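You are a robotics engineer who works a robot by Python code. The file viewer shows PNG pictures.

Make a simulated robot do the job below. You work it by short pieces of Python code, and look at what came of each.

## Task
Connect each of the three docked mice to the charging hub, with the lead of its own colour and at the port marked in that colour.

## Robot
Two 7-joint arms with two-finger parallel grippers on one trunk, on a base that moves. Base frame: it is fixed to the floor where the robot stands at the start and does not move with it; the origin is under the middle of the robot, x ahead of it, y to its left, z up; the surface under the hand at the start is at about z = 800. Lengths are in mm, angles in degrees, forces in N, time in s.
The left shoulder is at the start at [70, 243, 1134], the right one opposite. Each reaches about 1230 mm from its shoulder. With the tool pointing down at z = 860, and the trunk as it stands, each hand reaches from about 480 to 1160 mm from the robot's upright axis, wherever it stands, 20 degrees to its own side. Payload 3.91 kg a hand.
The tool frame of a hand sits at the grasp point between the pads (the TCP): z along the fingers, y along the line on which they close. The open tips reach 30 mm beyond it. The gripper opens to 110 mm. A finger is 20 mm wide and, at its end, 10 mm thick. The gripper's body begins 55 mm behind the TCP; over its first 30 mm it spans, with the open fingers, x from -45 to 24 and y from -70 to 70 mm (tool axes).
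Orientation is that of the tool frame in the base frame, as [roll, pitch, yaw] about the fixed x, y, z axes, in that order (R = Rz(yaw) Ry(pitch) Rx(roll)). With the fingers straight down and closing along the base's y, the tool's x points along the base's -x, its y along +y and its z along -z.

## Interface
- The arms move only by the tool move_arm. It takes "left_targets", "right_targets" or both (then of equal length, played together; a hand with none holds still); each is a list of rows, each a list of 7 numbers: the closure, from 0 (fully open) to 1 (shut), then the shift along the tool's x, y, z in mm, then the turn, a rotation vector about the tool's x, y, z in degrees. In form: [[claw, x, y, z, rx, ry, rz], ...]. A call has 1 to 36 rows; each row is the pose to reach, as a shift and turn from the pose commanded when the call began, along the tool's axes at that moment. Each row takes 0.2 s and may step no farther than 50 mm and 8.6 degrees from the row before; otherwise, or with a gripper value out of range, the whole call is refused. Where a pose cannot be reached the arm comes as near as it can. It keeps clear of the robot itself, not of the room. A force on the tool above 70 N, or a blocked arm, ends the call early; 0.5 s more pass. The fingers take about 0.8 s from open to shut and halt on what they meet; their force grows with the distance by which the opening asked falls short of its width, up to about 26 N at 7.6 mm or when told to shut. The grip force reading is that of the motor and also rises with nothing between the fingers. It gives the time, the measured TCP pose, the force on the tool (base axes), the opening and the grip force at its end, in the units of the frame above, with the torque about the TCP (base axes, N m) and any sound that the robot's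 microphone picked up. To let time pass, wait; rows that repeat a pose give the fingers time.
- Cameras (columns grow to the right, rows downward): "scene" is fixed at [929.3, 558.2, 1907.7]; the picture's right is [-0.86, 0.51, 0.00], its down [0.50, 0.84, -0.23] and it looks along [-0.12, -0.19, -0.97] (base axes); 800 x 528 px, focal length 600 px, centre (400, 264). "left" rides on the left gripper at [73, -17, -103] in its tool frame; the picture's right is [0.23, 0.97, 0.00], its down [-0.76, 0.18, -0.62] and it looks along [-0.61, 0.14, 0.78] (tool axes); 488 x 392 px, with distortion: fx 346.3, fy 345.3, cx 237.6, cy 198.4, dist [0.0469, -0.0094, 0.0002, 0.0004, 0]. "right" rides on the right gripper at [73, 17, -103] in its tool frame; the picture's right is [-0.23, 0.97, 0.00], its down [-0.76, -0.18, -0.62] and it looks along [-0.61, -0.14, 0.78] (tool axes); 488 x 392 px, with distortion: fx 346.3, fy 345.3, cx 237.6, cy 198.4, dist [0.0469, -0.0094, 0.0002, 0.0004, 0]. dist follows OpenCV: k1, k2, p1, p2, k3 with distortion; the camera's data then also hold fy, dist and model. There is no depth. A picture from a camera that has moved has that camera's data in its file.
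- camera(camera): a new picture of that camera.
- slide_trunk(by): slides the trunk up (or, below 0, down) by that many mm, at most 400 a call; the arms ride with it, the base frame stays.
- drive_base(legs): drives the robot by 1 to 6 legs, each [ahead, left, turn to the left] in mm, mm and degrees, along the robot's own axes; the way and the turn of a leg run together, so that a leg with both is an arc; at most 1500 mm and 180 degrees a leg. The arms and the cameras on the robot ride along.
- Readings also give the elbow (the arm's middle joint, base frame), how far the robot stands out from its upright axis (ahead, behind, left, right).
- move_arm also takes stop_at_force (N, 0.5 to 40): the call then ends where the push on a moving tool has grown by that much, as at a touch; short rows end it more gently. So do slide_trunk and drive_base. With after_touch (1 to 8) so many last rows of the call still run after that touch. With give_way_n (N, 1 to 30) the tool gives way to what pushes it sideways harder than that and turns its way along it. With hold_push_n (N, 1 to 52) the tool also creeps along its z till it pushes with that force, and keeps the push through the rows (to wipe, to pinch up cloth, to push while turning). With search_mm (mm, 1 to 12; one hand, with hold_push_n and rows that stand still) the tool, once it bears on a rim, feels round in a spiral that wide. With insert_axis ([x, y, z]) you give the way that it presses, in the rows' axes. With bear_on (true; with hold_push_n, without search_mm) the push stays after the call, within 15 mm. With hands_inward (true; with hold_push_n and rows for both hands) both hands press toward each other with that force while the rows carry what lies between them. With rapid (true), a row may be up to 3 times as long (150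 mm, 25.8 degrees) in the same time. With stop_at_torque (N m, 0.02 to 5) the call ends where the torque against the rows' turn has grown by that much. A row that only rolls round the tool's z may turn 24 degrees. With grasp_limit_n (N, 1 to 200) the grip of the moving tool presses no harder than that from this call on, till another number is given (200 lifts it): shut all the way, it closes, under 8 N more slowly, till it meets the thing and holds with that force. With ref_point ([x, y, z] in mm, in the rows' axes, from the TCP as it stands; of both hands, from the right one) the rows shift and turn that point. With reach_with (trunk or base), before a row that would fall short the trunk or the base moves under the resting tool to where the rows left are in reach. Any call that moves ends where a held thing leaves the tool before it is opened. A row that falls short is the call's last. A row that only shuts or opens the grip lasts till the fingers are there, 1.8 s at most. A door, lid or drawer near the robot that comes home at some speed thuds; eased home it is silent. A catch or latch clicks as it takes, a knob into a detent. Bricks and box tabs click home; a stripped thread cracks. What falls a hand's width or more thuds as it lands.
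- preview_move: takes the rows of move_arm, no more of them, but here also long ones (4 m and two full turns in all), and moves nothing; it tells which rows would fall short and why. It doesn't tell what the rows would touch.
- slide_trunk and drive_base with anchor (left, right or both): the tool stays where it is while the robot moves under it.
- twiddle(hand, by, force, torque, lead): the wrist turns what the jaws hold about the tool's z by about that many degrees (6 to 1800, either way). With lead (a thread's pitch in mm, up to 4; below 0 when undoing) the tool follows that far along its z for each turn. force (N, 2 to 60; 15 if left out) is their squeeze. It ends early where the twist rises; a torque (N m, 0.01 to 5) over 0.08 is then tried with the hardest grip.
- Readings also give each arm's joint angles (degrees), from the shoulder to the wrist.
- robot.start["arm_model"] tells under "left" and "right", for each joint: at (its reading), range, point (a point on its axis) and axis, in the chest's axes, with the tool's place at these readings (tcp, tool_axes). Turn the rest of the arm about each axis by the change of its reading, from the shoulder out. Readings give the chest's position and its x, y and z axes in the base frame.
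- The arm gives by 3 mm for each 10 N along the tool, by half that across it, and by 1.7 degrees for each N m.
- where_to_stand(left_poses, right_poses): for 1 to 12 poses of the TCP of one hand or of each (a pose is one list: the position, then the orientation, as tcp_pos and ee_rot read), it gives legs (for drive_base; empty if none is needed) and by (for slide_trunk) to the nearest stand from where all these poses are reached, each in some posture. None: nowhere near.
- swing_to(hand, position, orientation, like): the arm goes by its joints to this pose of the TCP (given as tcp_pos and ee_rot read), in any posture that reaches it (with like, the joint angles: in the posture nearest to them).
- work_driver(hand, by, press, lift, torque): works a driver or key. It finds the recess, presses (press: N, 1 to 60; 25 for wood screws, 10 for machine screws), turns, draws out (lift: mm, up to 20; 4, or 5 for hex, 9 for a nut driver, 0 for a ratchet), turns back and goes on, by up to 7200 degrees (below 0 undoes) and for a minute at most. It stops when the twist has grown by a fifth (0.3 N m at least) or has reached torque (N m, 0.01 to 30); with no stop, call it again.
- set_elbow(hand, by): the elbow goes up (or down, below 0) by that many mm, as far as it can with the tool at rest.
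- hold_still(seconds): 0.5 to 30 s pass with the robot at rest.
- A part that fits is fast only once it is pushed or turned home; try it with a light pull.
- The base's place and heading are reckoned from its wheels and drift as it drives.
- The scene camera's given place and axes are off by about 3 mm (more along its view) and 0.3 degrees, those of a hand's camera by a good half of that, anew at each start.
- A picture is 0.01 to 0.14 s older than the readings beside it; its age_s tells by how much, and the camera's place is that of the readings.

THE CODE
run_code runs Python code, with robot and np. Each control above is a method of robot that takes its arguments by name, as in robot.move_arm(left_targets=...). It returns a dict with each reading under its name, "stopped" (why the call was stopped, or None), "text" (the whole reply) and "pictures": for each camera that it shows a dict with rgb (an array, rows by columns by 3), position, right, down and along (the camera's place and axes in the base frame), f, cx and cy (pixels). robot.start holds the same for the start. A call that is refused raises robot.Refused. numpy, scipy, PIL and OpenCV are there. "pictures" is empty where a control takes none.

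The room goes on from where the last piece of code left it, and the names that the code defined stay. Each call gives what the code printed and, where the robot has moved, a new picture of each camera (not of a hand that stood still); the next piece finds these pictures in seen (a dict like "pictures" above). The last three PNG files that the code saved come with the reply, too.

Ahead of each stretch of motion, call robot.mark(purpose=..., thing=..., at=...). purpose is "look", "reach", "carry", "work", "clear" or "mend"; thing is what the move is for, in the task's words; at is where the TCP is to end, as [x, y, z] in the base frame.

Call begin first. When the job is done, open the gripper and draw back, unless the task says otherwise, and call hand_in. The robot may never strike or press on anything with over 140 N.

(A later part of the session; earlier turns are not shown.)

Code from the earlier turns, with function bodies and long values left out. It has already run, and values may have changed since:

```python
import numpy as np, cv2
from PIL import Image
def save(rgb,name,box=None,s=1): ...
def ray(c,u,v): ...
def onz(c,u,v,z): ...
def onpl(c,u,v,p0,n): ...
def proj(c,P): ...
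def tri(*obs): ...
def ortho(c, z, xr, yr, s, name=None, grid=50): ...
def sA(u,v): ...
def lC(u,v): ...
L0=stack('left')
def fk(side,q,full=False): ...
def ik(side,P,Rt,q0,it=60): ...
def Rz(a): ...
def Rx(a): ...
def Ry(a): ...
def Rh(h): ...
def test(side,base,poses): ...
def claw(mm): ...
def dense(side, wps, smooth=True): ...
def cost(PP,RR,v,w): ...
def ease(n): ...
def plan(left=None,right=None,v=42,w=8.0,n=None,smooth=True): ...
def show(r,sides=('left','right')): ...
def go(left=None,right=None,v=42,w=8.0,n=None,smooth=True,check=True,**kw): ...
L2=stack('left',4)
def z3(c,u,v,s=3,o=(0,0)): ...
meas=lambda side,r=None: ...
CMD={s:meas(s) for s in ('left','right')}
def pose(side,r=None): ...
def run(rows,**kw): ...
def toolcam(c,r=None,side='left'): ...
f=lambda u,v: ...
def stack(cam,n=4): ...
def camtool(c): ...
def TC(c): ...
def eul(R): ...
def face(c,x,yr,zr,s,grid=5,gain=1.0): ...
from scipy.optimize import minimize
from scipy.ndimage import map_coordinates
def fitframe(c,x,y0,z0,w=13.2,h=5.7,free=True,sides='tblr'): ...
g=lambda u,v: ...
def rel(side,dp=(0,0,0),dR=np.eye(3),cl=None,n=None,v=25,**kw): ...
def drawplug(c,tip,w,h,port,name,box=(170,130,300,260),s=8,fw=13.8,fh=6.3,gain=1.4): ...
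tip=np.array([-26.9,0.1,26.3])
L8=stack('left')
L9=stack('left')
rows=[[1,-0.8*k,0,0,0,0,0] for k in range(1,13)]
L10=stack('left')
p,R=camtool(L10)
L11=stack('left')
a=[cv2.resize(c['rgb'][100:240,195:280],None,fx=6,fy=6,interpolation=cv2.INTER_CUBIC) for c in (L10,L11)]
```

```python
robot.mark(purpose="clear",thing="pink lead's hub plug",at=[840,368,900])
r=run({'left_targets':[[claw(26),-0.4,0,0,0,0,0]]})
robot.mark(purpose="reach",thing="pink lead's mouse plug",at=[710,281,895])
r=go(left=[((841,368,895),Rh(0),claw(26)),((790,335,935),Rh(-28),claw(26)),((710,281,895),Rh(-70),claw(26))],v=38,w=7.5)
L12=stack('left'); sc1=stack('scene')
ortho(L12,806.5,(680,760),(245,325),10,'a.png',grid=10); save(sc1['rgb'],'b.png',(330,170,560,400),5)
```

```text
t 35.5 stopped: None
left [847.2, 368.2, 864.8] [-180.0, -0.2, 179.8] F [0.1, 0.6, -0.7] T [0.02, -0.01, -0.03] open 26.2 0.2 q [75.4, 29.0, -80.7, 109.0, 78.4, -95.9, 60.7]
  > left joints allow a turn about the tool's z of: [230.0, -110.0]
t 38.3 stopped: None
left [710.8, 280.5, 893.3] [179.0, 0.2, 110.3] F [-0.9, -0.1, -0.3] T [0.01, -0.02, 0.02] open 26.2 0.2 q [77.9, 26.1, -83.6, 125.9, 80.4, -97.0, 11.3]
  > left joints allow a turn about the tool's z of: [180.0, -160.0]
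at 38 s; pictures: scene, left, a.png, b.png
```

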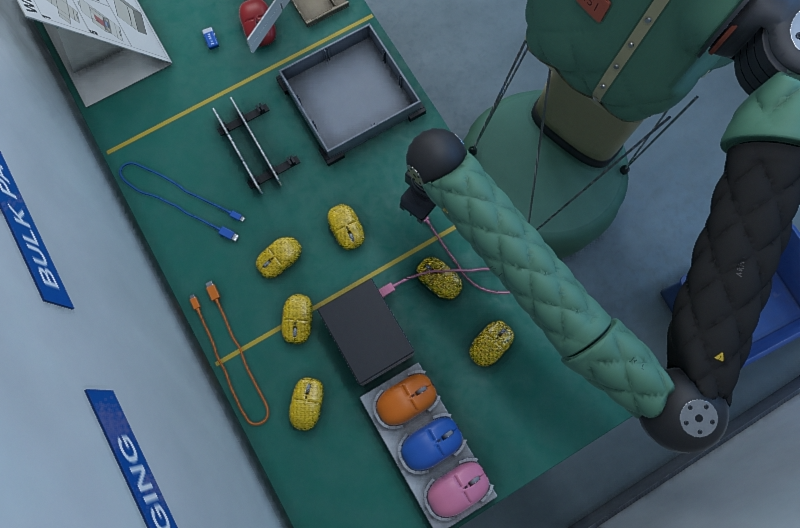

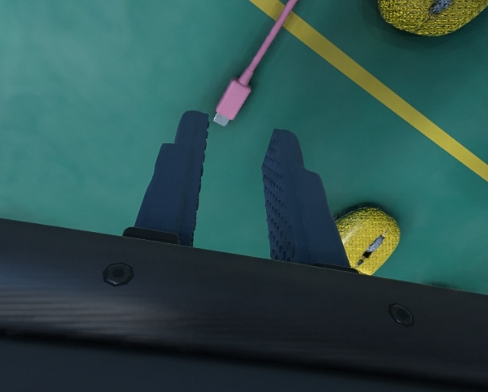

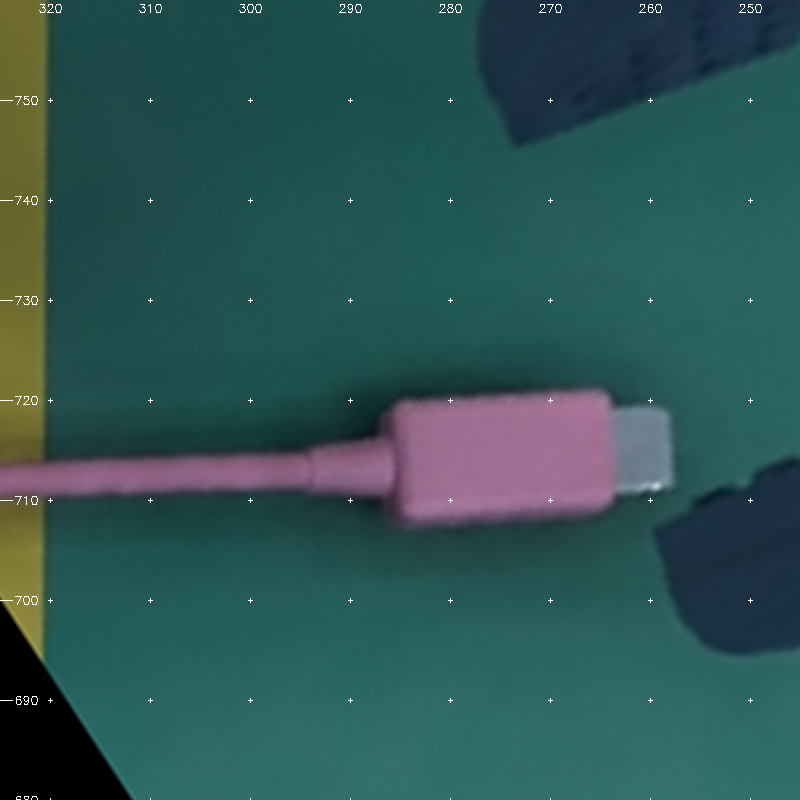

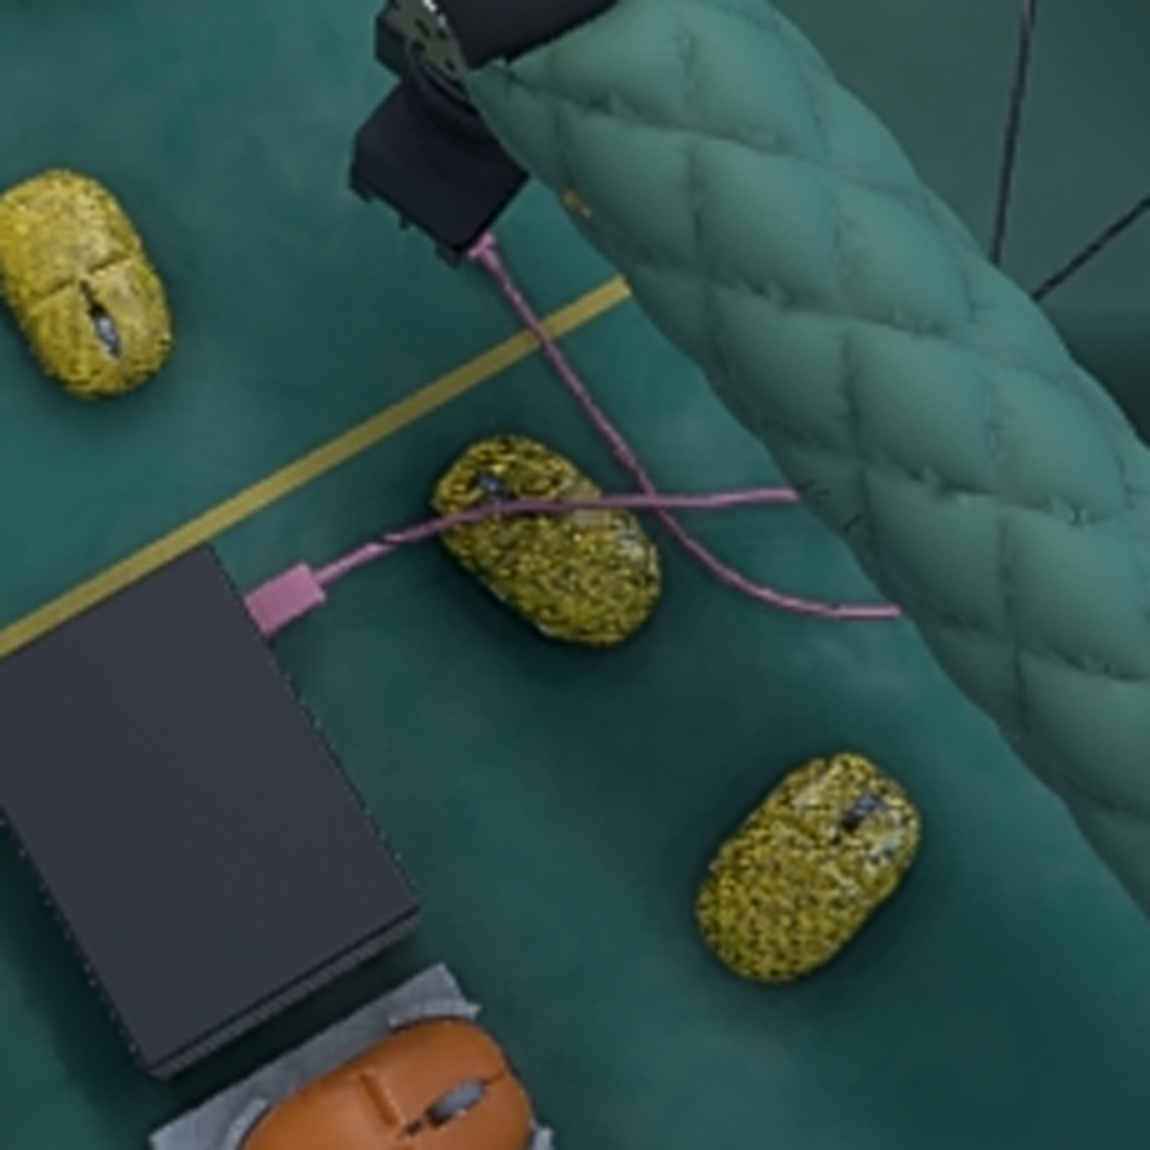

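```python
ortho(sc1,802,(560,880),(230,790),2.6,'a.png',grid=20)
for n,(u,v) in dict(cross=(461,269.5),c1=(478,286),c2=(488,290.5),c3=(498,292.3),c4=(508,292.3),tip=(518.5,282),a1=(505,269.5),a2=(489,268.7)).items(): print(n,onz(sc1,u,v,802))
```

```text
cross [705.19 406.36 802.  ]
c1 [694.58 449.54 802.  ]
c2 [683.07 466.35 802.  ]
c3 [668.82 478.8  802.  ]
c4 [652.73 488.36 802.  ]
tip [625.04 481.94 802.  ]
a1 [633.75 448.78 802.  ]
a2 [658.9  432.05 802.  ]
at 38 s; pictures: a.png
```

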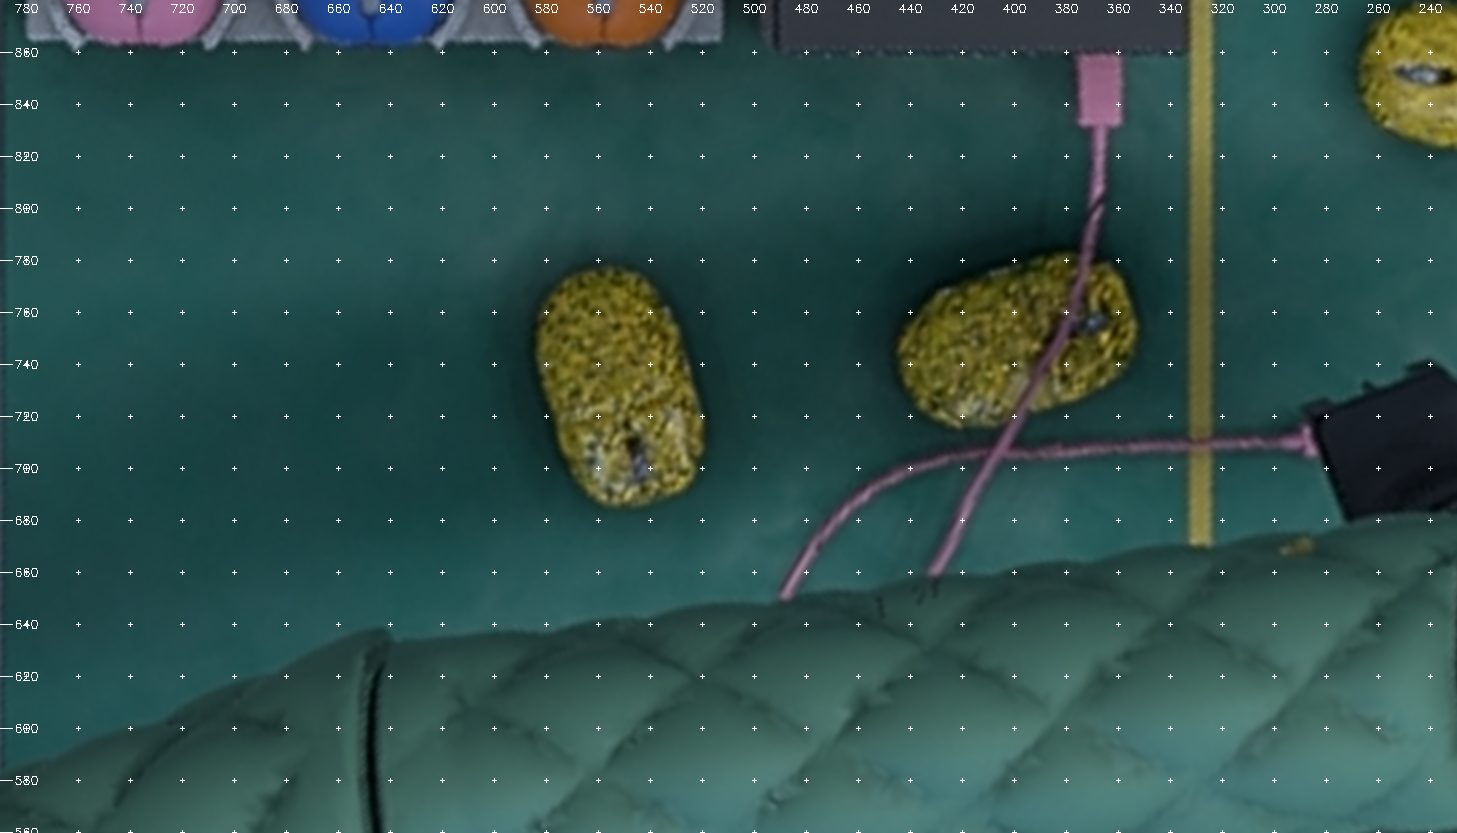

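```python
CMD['left']=camtool(L12)
robot.mark(purpose="mend",thing="pink lead, crossed over itself",at=[690,453,885])
r=go(left=[((690,453,885),Rh(-57),claw(18))],v=40)
L13=stack('left')
ortho(L13,802,(610,750),(380,540),6,'a.png',grid=10);
```

```text
t 39.8 stopped: None
left [689.7, 453.2, 885.7] [-179.9, -0.2, 122.9] F [0.0, 0.0, 0.7] T [0.01, 0.02, 0.02] open 17.8 0.1 q [76.2, 46.4, -81.8, 130.2, 81.4, -94.6, 8.2]
  > left joints allow a turn about the tool's z of: [180.0, -170.0]
at 40 s; pictures: scene, left, a.png
```

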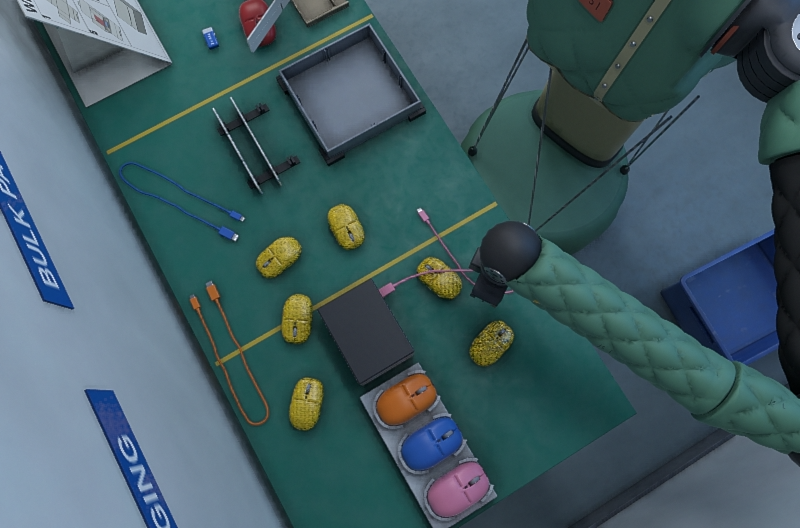

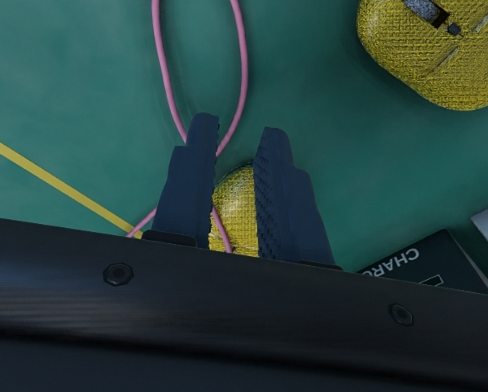

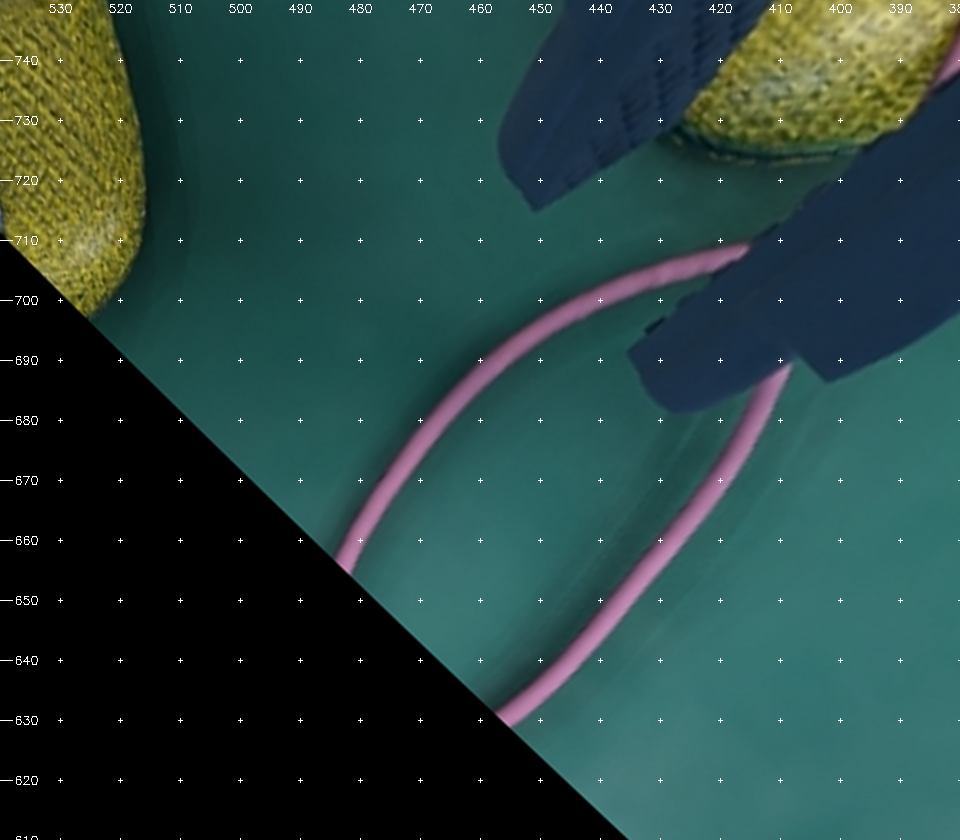

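```python
r=go(left=[((691.5,455,830.6),Rh(-54),claw(18))],v=25)
r=run({'left_targets':[[1.0,0,0,0,0,0,0]]},grasp_limit_n=12)
print(r['left_opening'])
if r['left_opening']>0.6:
    robot.mark(purpose="mend",thing="pink lead, crossed over itself",at=[735,570,1020])
    r=go(left=[((692,470,890),Rh(-48),1),((705,515,965),Rh(-15),1),((735,570,1020),Rh(30),1)],v=25,w=6)
    sc2=stack('scene'); save(sc2['rgb'],'a.png',(330,200,600,470),4)
```

```text
t 41.0 stopped: None
left [690.8, 455.7, 831.0] [-179.8, -0.1, 126.1] F [0.6, -0.3, 0.1] T [-0.02, 0.01, -0.01] open 17.8 0.0 q [72.0, 46.6, -84.0, 128.9, 75.8, -92.0, 10.0]
  > left joints allow a turn about the tool's z of: [180.0, -170.0]
t 42.9 stopped: None
left [690.9, 455.9, 831.4] [-179.9, 0.0, 126.1] F [0.3, 0.2, 0.0] T [0.04, 0.0, -0.03] open 2.7 13.5 q [72.0, 46.6, -84.0, 128.9, 75.8, -91.9, 9.9]
  > left_mean force: [0.04, -0.14, 0.03]
  > right_mean force: [-0.04, 0.21, -0.06]
  > left joints allow a turn about the tool's z of: [180.0, -170.0]
2.7
t 46.7 stopped: None
left [732.5, 569.9, 1020.9] [-179.8, 0.3, -150.1] F [-0.7, -0.1, 0.3] T [-0.04, -0.02, 0.01] open 2.7 13.2 q [84.0, 53.8, -73.3, 122.1, 92.8, -101.5, 80.5]
  > left joints allow a turn about the tool's z of: [250.0, -90.0]
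at 47 s; pictures: scene, left, a.png
```

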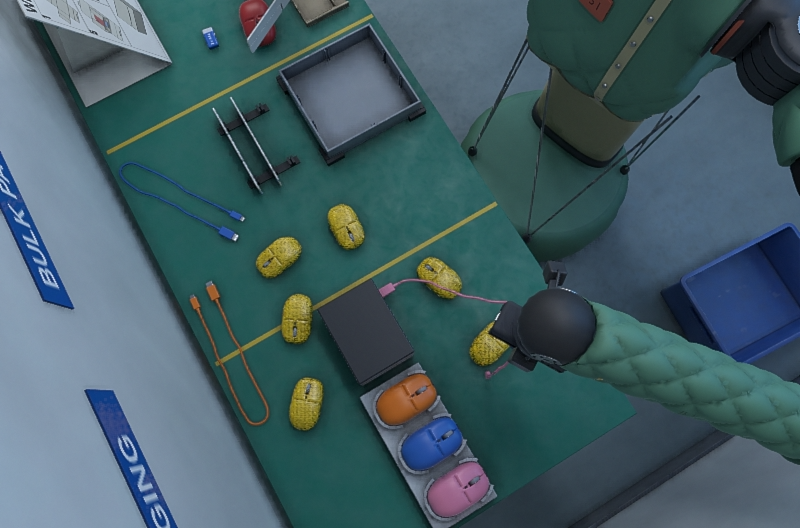

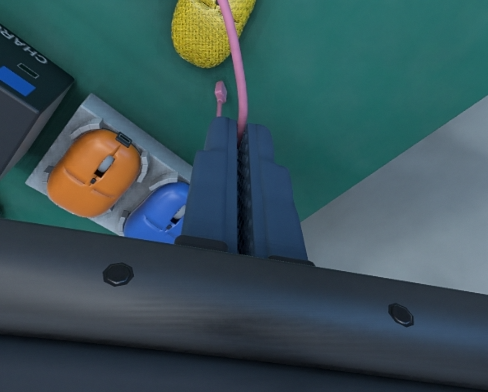

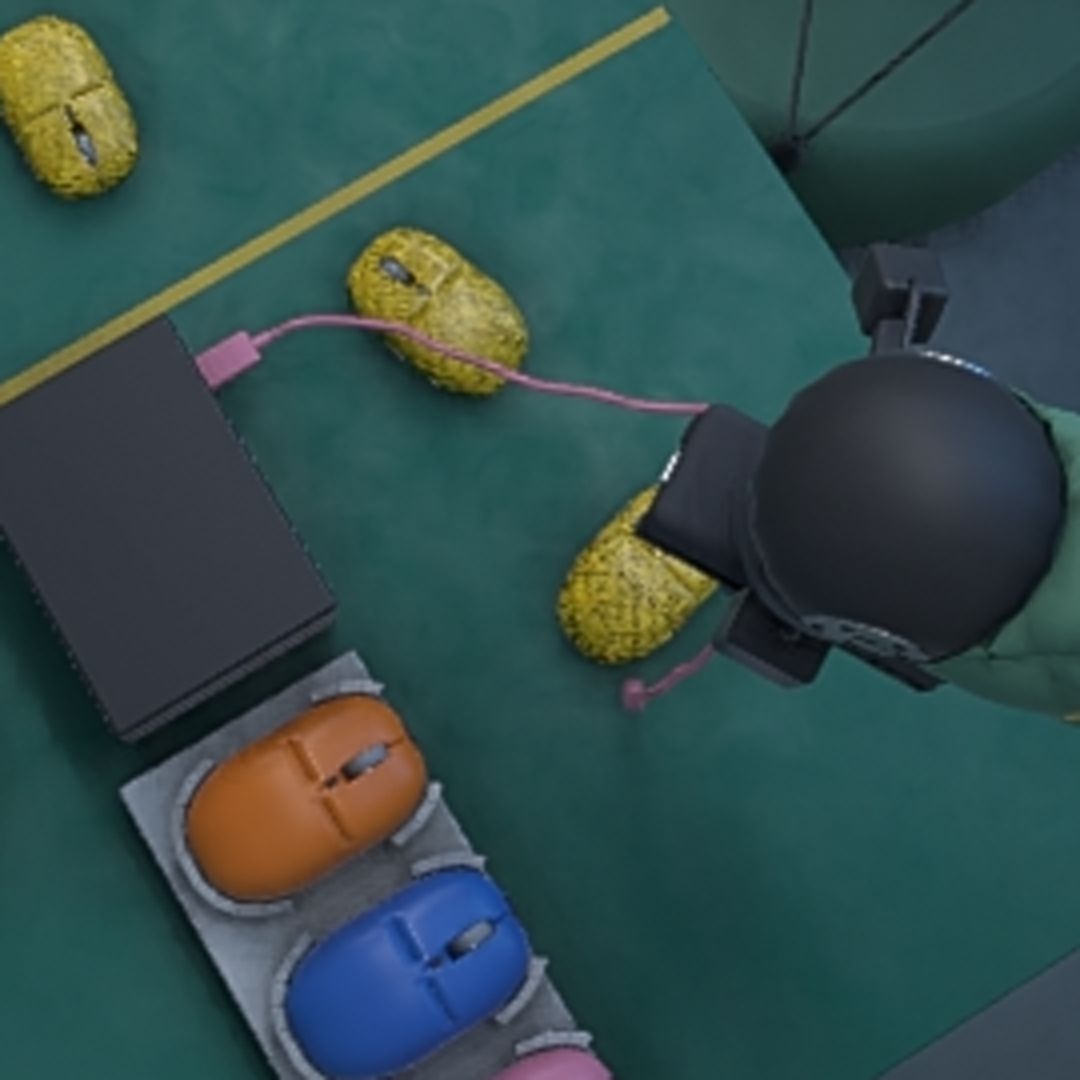

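```python
L14=stack('left')
a=cv2.resize(L14['rgb'][65:125,195:255],None,fx=12,fy=12,interpolation=cv2.INTER_CUBIC)
b=cv2.resize(sc2['rgb'][355:391,475:511],None,fx=20,fy=20,interpolation=cv2.INTER_CUBIC)
Image.fromarray(np.hstack([a,b])).save('a.png')
print(tri((L14,220.5,93),(sc2,488,373.2)))
```

```text
(array([771.75, 590.64, 836.15]), [3.4593335094415094, 3.459333509441611])
at 48 s; pictures: a.png
```

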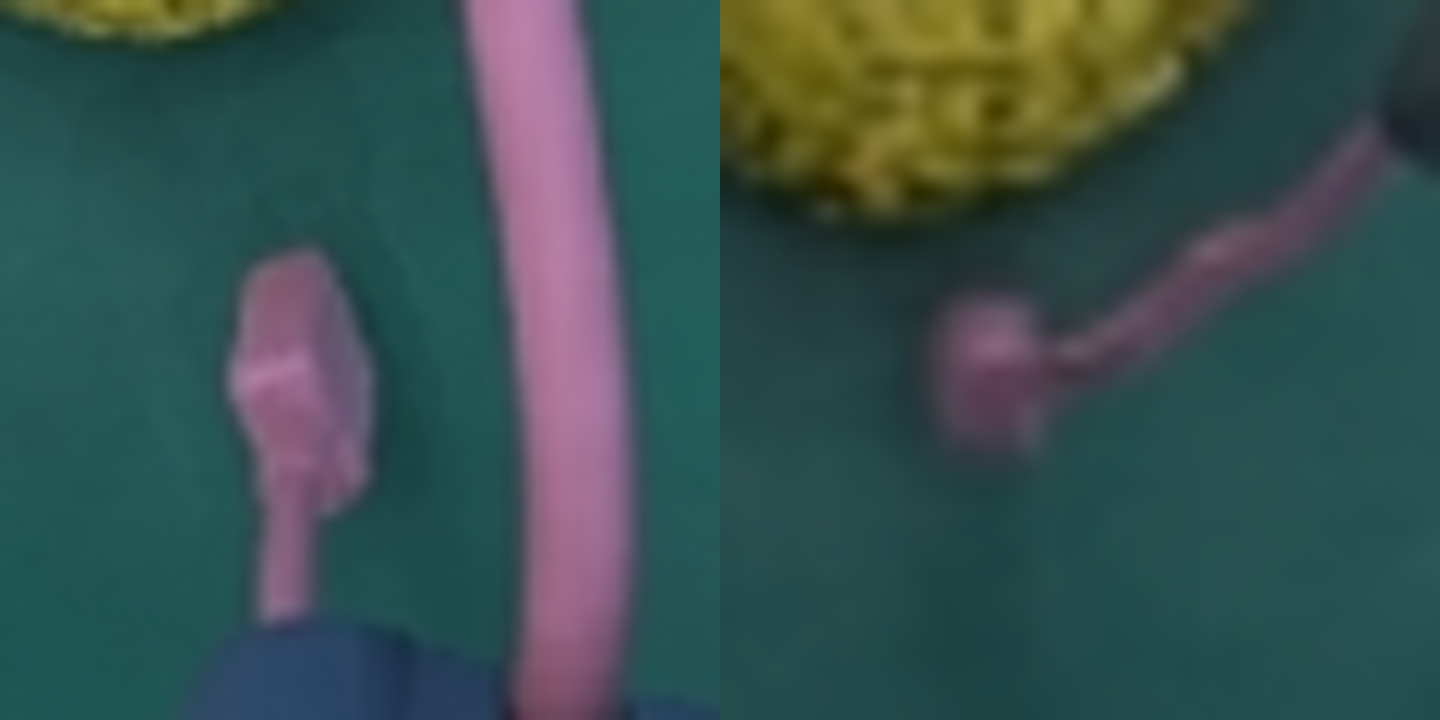

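```python
robot.mark(purpose="mend",thing="pink lead, laid out uncrossed",at=[645,520,850])
r=go(left=[((748,618,1008),Rh(78),1),((722,596,968),Rh(80),1),((680,556,905),Rh(72),1),((645,520,850),Rh(55),1)],v=22,w=6)
sc3=stack('scene'); ortho(sc3,802,(560,880),(230,790),2.6,'a.png',grid=20);
```

```text
t 52.0 stopped: None
left [643.8, 519.8, 849.7] [179.9, 0.2, -124.8] F [-0.1, 0.3, 0.2] T [0.03, 0.02, 0.01] open 2.7 13.3 q [73.1, 56.5, -83.2, 134.0, 77.9, -91.2, 114.6]
  > left joints allow a turn about the tool's z of: [280.0, -60.0]
at 52 s; pictures: scene, left, a.png
```

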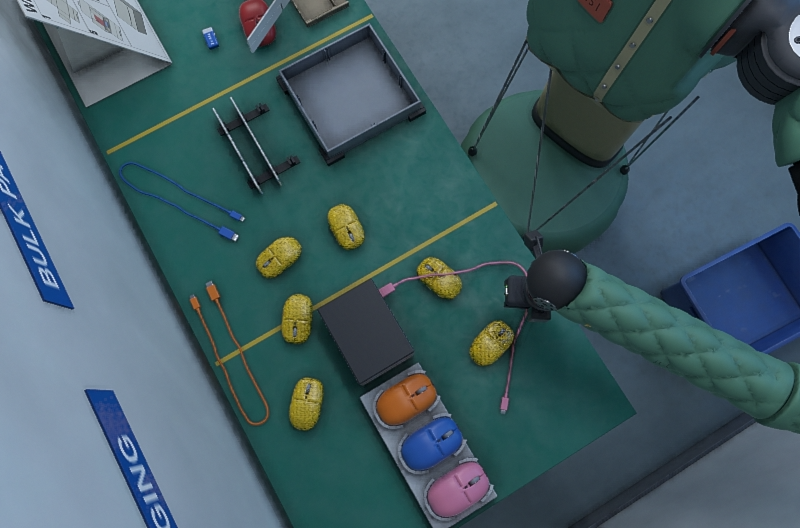

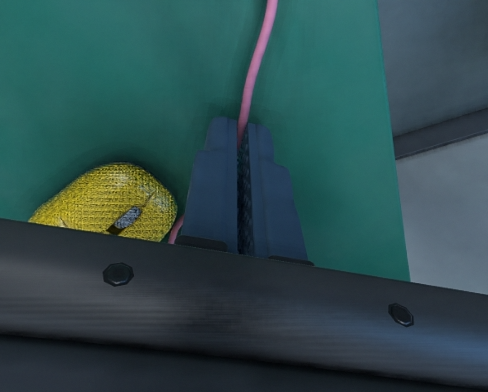

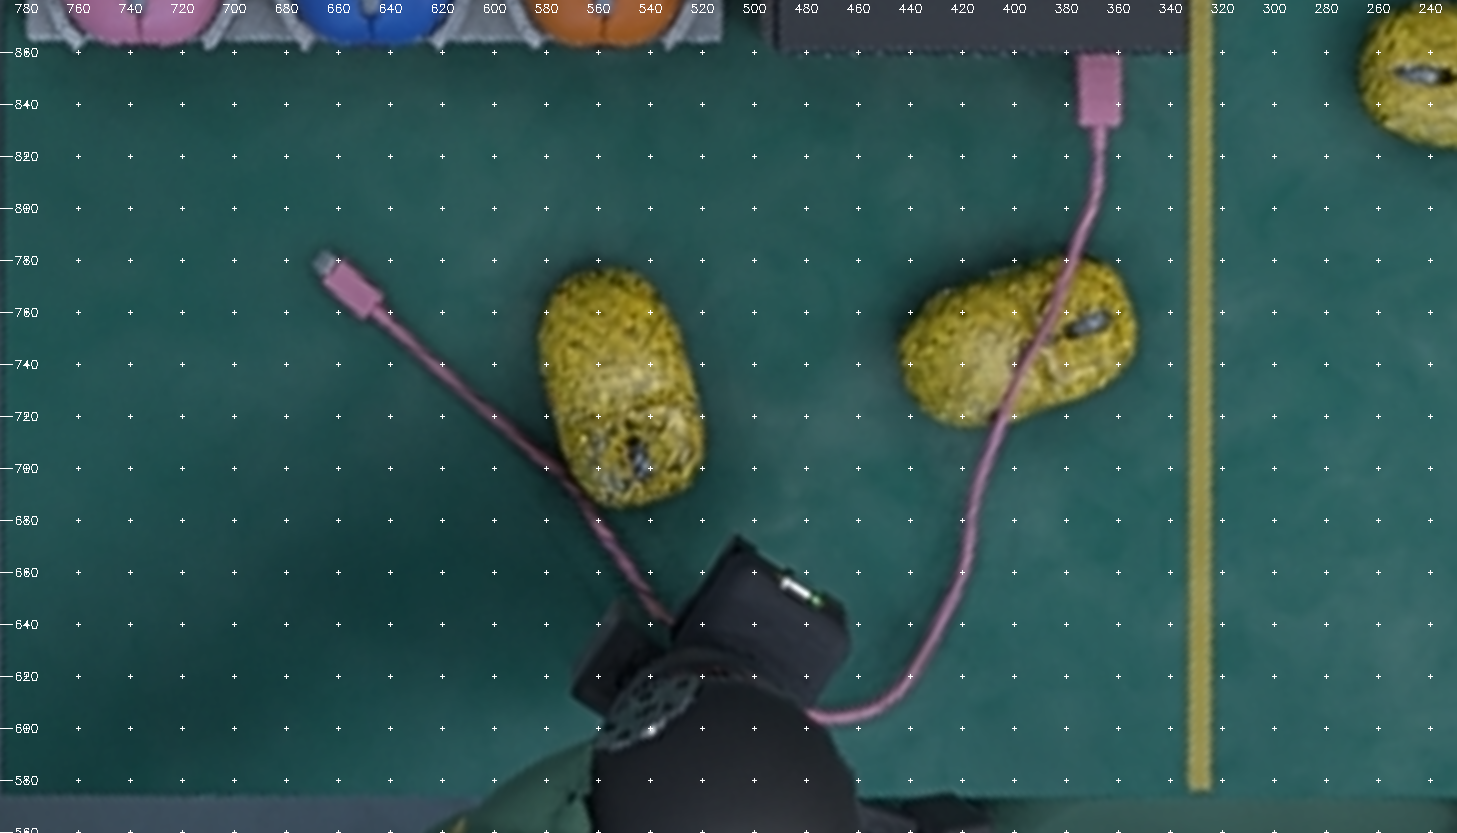

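```python
r=run({'left_targets':[[claw(20),0,0,0,0,0,0]]},grasp_limit_n=200)
robot.mark(purpose="reach",thing="pink lead's mouse plug",at=[767,645,885])
r=go(left=[((660,538,890),Rh(53),claw(22)),((767,645,885),Rh(46),claw(24))],v=38)
L15=stack('left')
ortho(L15,806.5,(730,810),(610,690),10,'a.png',grid=10);
```

```text
t 52.7 stopped: None
left [643.8, 520.2, 849.6] [179.9, 0.1, -125.0] F [-1.0, 0.2, 0.1] T [0.0, 0.0, 0.0] open 20.0 0.0 q [73.0, 56.6, -83.1, 134.0, 77.8, -91.0, 114.2]
  > left_mean force: [0.24, -0.03, -0.16]
  > right_mean force: [-0.1, 0.15, -0.34]
  > left joints allow a turn about the tool's z of: [280.0, -60.0]
t 54.6 stopped: None
left [766.7, 645.3, 883.9] [180.0, -0.3, -134.2] F [-1.0, -0.3, -0.3] T [0.03, -0.01, -0.01] open 23.8 0.1 q [76.2, 57.1, -79.4, 114.8, 82.9, -92.2, 85.2]
  > left joints allow a turn about the tool's z of: [250.0, -80.0]
at 55 s; pictures: scene, left, a.png
```

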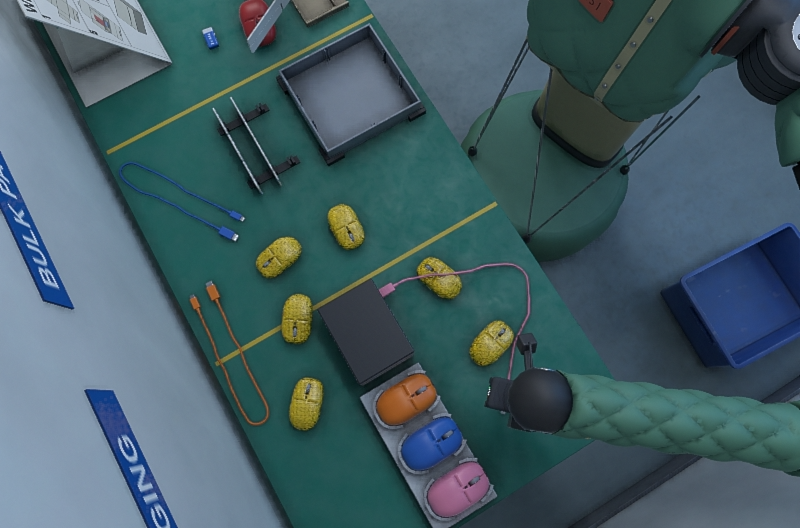

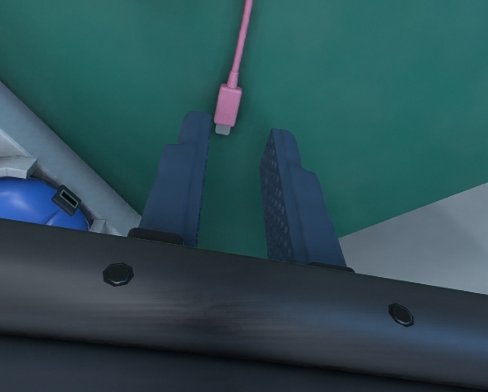

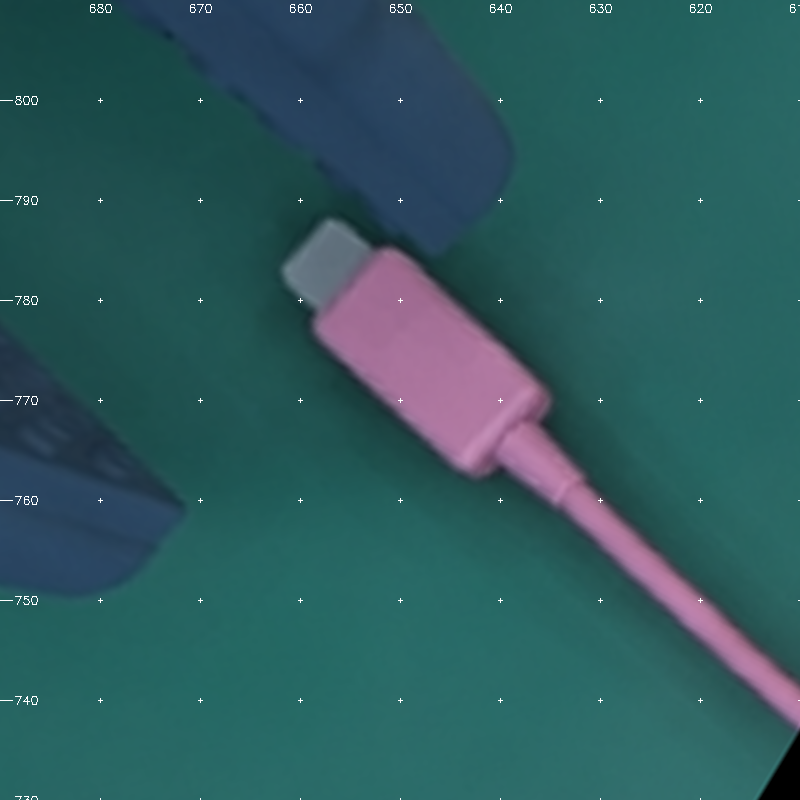

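```python
def crop(cs,box=(195,100,280,240),s=6,g=.75,name='a.png'):
    a=[cv2.resize(c['rgb'][box[1]:box[3],box[0]:box[2]],None,fx=s,fy=s,interpolation=cv2.INTER_CUBIC) for c in cs]
    Image.fromarray((255*(np.hstack(a)/255.)**g).astype(np.uint8)).save(name)
CMD['left']=camtool(L15)
robot.mark(purpose="reach",thing="pink lead's mouse plug",at=[772.8,645.7,829.6])
r=go(left=[((772.8,645.7,850),Rh(46),claw(24)),((772.8,645.7,829.6),Rh(46),claw(24))],v=16)
L16=stack('left'); print(camtool(L16)[0])
crop([L16],box=(170,90,300,220),s=7)
```

```text
t 56.1 stopped: None
left [771.5, 644.1, 830.3] [-179.8, 0.3, -134.2] F [0.5, 0.1, 0.0] T [-0.01, 0.02, 0.04] open 23.8 0.1 q [73.1, 56.3, -81.5, 113.4, 78.7, -88.1, 84.9]
  > left joints allow a turn about the tool's z of: [250.0, -90.0]
[772.69 643.65 831.06]
at 56 s; pictures: scene, left, a.png
```

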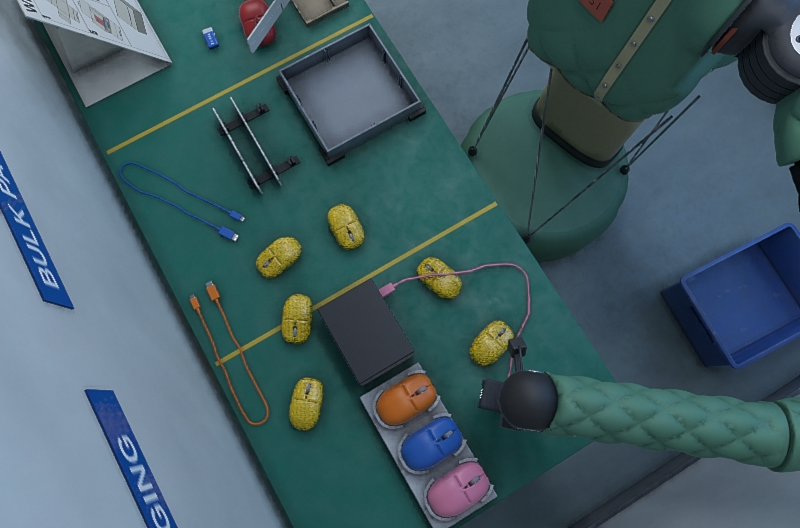

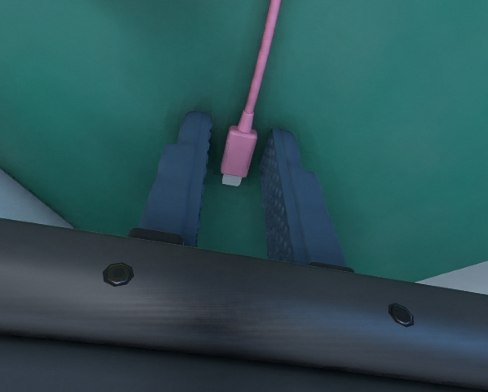

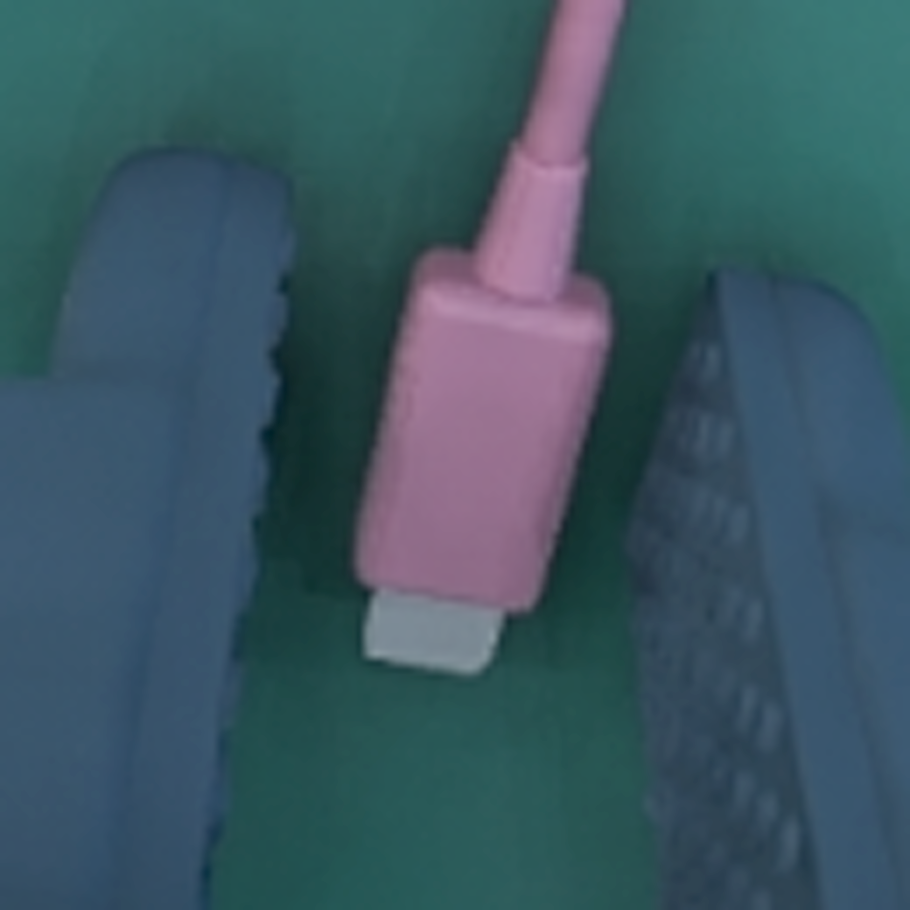

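```python
r=run({'left_targets':[[claw(24),0,min(1,.5*k),0.7*k,0,0,0] for k in range(1,6)]},stop_at_force=2)
L16=stack('left'); print(camtool(L16)[0])
r=run({'left_targets':[[1.0,0,0,-0.3,0,0,0]]})
L17=stack('left')
if 8<r['left_opening']<14:
    CMD['left']=camtool(L17)
    robot.mark(purpose="carry",thing="pink lead's mouse plug",at=[820,710,878])
    r=go(left=[((782,660,870),Rh(38),1),((820,710,878),Rh(0),1)],v=25,w=7)
    L18=stack('left'); print(camtool(L18)[0],eul(camtool(L18)[1]))
    crop([L16,L17,L18],box=(195,100,280,250))
```

```text
t 57.5 stopped: stopped in row 5 (left hand): the force on the tool changed by as much as was asked; the commanded pose now lies on the row's line, as far along as the tool got
left [770.6, 645.4, 829.8] [-179.8, 0.3, -134.2] F [-0.4, 0.0, 0.1] T [0.02, 0.01, 0.01] open 23.9 0.3 q [73.1, 56.4, -81.5, 113.4, 78.7, -88.1, 84.8]
  > left joints allow a turn about the tool's z of: [250.0, -90.0]
  > stopped in row 5 (left hand): the force on the tool changed by as much as was asked; the commanded pose now lies on the row's line, as far along as the tool got
[772.04 645.25 830.05]
t 58.0 stopped: None
left [770.5, 645.7, 829.7] [-179.9, 0.3, -134.2] F [-0.6, 0.3, 0.7] T [-0.04, 0.01, 0.02] open 11.2 25.9 q [73.1, 56.4, -81.5, 113.4, 78.7, -88.2, 84.8]
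  > left joints allow a turn about the tool's z of: [250.0, -90.0]
t 60.4 stopped: None
left [819.1, 709.2, 878.0] [-179.9, 0.5, -179.2] F [-0.4, 0.1, -0.6] T [0.0, 0.01, 0.05] open 11.2 26.3 q [77.9, 56.2, -80.7, 104.6, 83.1, -90.3, 31.0]
  > left joints allow a turn about the tool's z of: [200.0, -140.0]
[820.07 710.08 878.39] [-0.09 -0.4   0.57]
at 60 s; pictures: scene, left, a.png
```

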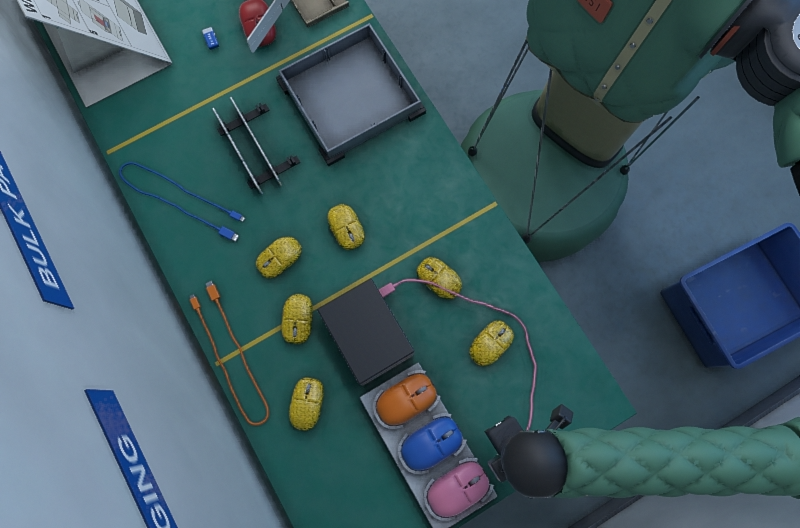

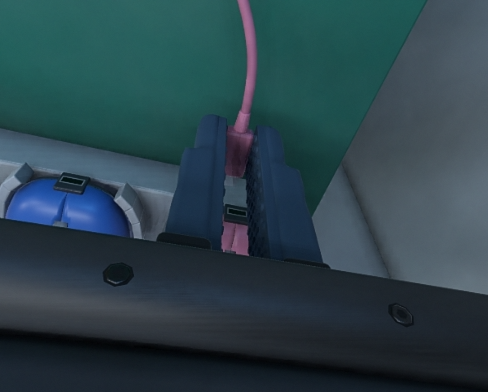

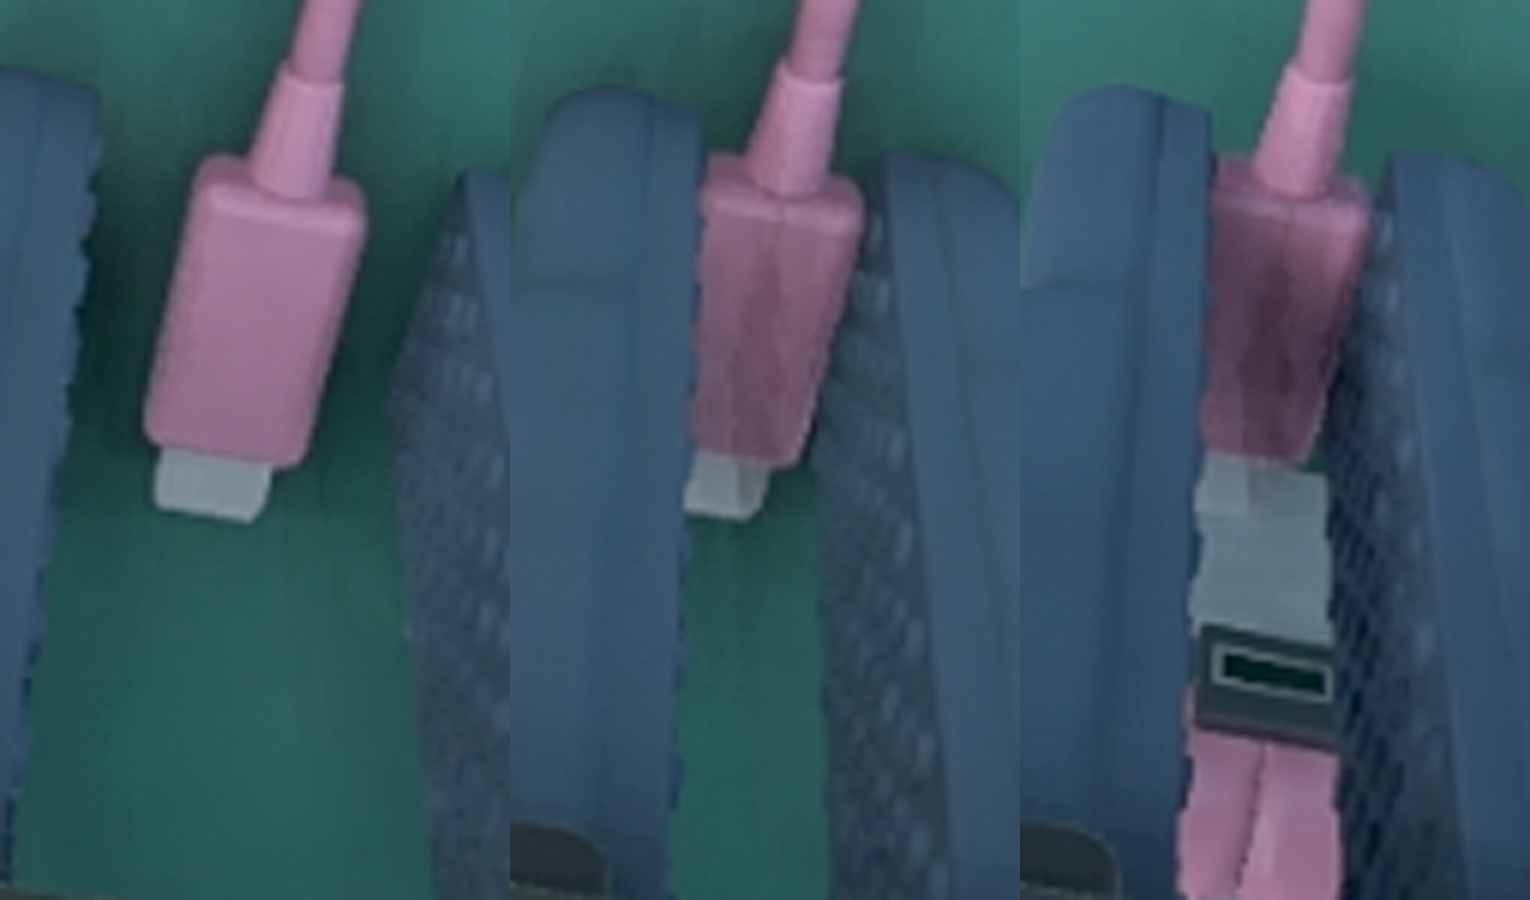

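```python
def fitblock(c,x,y0,z0):
    # bright frame between dark hole and dark block: maximise ridge contrast
    g=c['rgb'].astype(float).mean(2)
    def ring(y,z,ww,hh):
        t=np.linspace(-.42,.42,21); t2=np.linspace(-.3,.3,8)
        L=[(x,y+ww*a,z+s*hh/2) for a in t for s in(1,-1)]+[(x,y+s*ww/2,z+hh*a) for a in t2 for s in (1,-1)]
        uv=proj(c,np.array(L)); return map_coordinates(g,[uv[:,1],uv[:,0]],order=1).mean()
    def f(p): return -(ring(*p)-.5*ring(p[0],p[1],p[2]-2.4,p[3]-2.4)-.5*ring(p[0],p[1],p[2]+2.2,p[3]+2.2))
    best=min(([y0+a,z0+b,10,4.2] for a in np.arange(-4,4.1,.4) for b in np.arange(-5,5.1,.4)),key=f)
    o=minimize(f,best,method='Nelder-Mead',options=dict(initial_simplex=np.array(best)+np.vstack([np.zeros(4),np.eye(4)*.3]),xatol=.01))
    return o.x
for x in (863,865,867):
    print(x,'L18',[fitblock(L18,x,y,839-(x-865)*1.2).round(2).tolist() for y in (719,635)])
    print('   L15',fitblock(L15,x,635,839-(x-865)*1.0).round(2),'L2',[fitblock(L2,x,y,839-(x-865)*1.1).round(2).tolist() for y in (550,635)])
    print('   L0',[fitblock(L0,x,y,839-(x-865)*1.1).round(2).tolist() for y in (555,640,725)])
g=lambda c,u,v: z3(TC(c),u,v,6,(195,100))
for n,c,(u,v),z in [('ml',L16,(153,504),25.5),('mr',L16,(255,522),25.5),('fl',L16,(143,438),23.5),('fr',L16,(302,468),23.5),('rl',L16,(192,198),23.5),('rr',L16,(366,228),23.5),('mr17',L17,(752-510,521),25.8),('fr17',L17,(802-510,467),23.8)]:
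    print(n,onz(*g(c,u,v),z))
Image.fromarray(np.vstack([face(L18,865,(600,740),(820,860),11,gain=1.3),face(L15,865,(600,740),(820,860),11,gain=1.3)])).save('a.png')
```

```text
863 L18 [[720.41, 845.02, 10.25, 4.32], [637.82, 844.27, 10.09, 4.4]]
   L15 [634.42 844.03   9.92   4.29] L2 [[551.55, 842.29, 8.93, 3.86], [635.41, 842.85, 10.66, 4.47]]
   L0 [[551.78, 836.12, 7.68, 4.73], [637.23, 836.33, 9.99, 4.29], [728.8, 836.94, 7.02, 5.34]]
865 L18 [[720.88, 842.66, 10.43, 4.4], [636.88, 841.91, 10.27, 4.48]]
   L15 [635.2  841.88  10.07   4.35] L2 [[551.13, 840.02, 8.98, 3.88], [635.57, 840.62, 10.73, 4.59]]
   L0 [[551.64, 833.91, 7.72, 4.75], [637.57, 834.1, 10.01, 4.3], [718.42, 834.11, 5.64, 3.98]]
867 L18 [[721.35, 840.31, 10.6, 4.48], [635.93, 839.54, 10.44, 4.56]]
   L15 [635.98 839.73  10.22   4.42] L2 [[550.71, 837.74, 9.04, 3.91], [635.74, 838.31, 10.83, 4.54]]
   L0 [[551.5, 831.69, 7.76, 4.77], [637.87, 831.88, 10.06, 4.32], [719.19, 831.87, 5.73, 3.99]]
ml [-20.83  -2.97  25.5 ]
mr [-20.72   5.1   25.5 ]
fl [-13.6   -5.09  23.5 ]
fr [-13.54   7.05  23.5 ]
rl [ 6.58 -5.68 23.5 ]
rr [ 7.07  6.46 23.5 ]
mr17 [-21.07   4.14  25.8 ]
fr17 [-13.83   6.35  23.8 ]
at 60 s; pictures: a.png
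```

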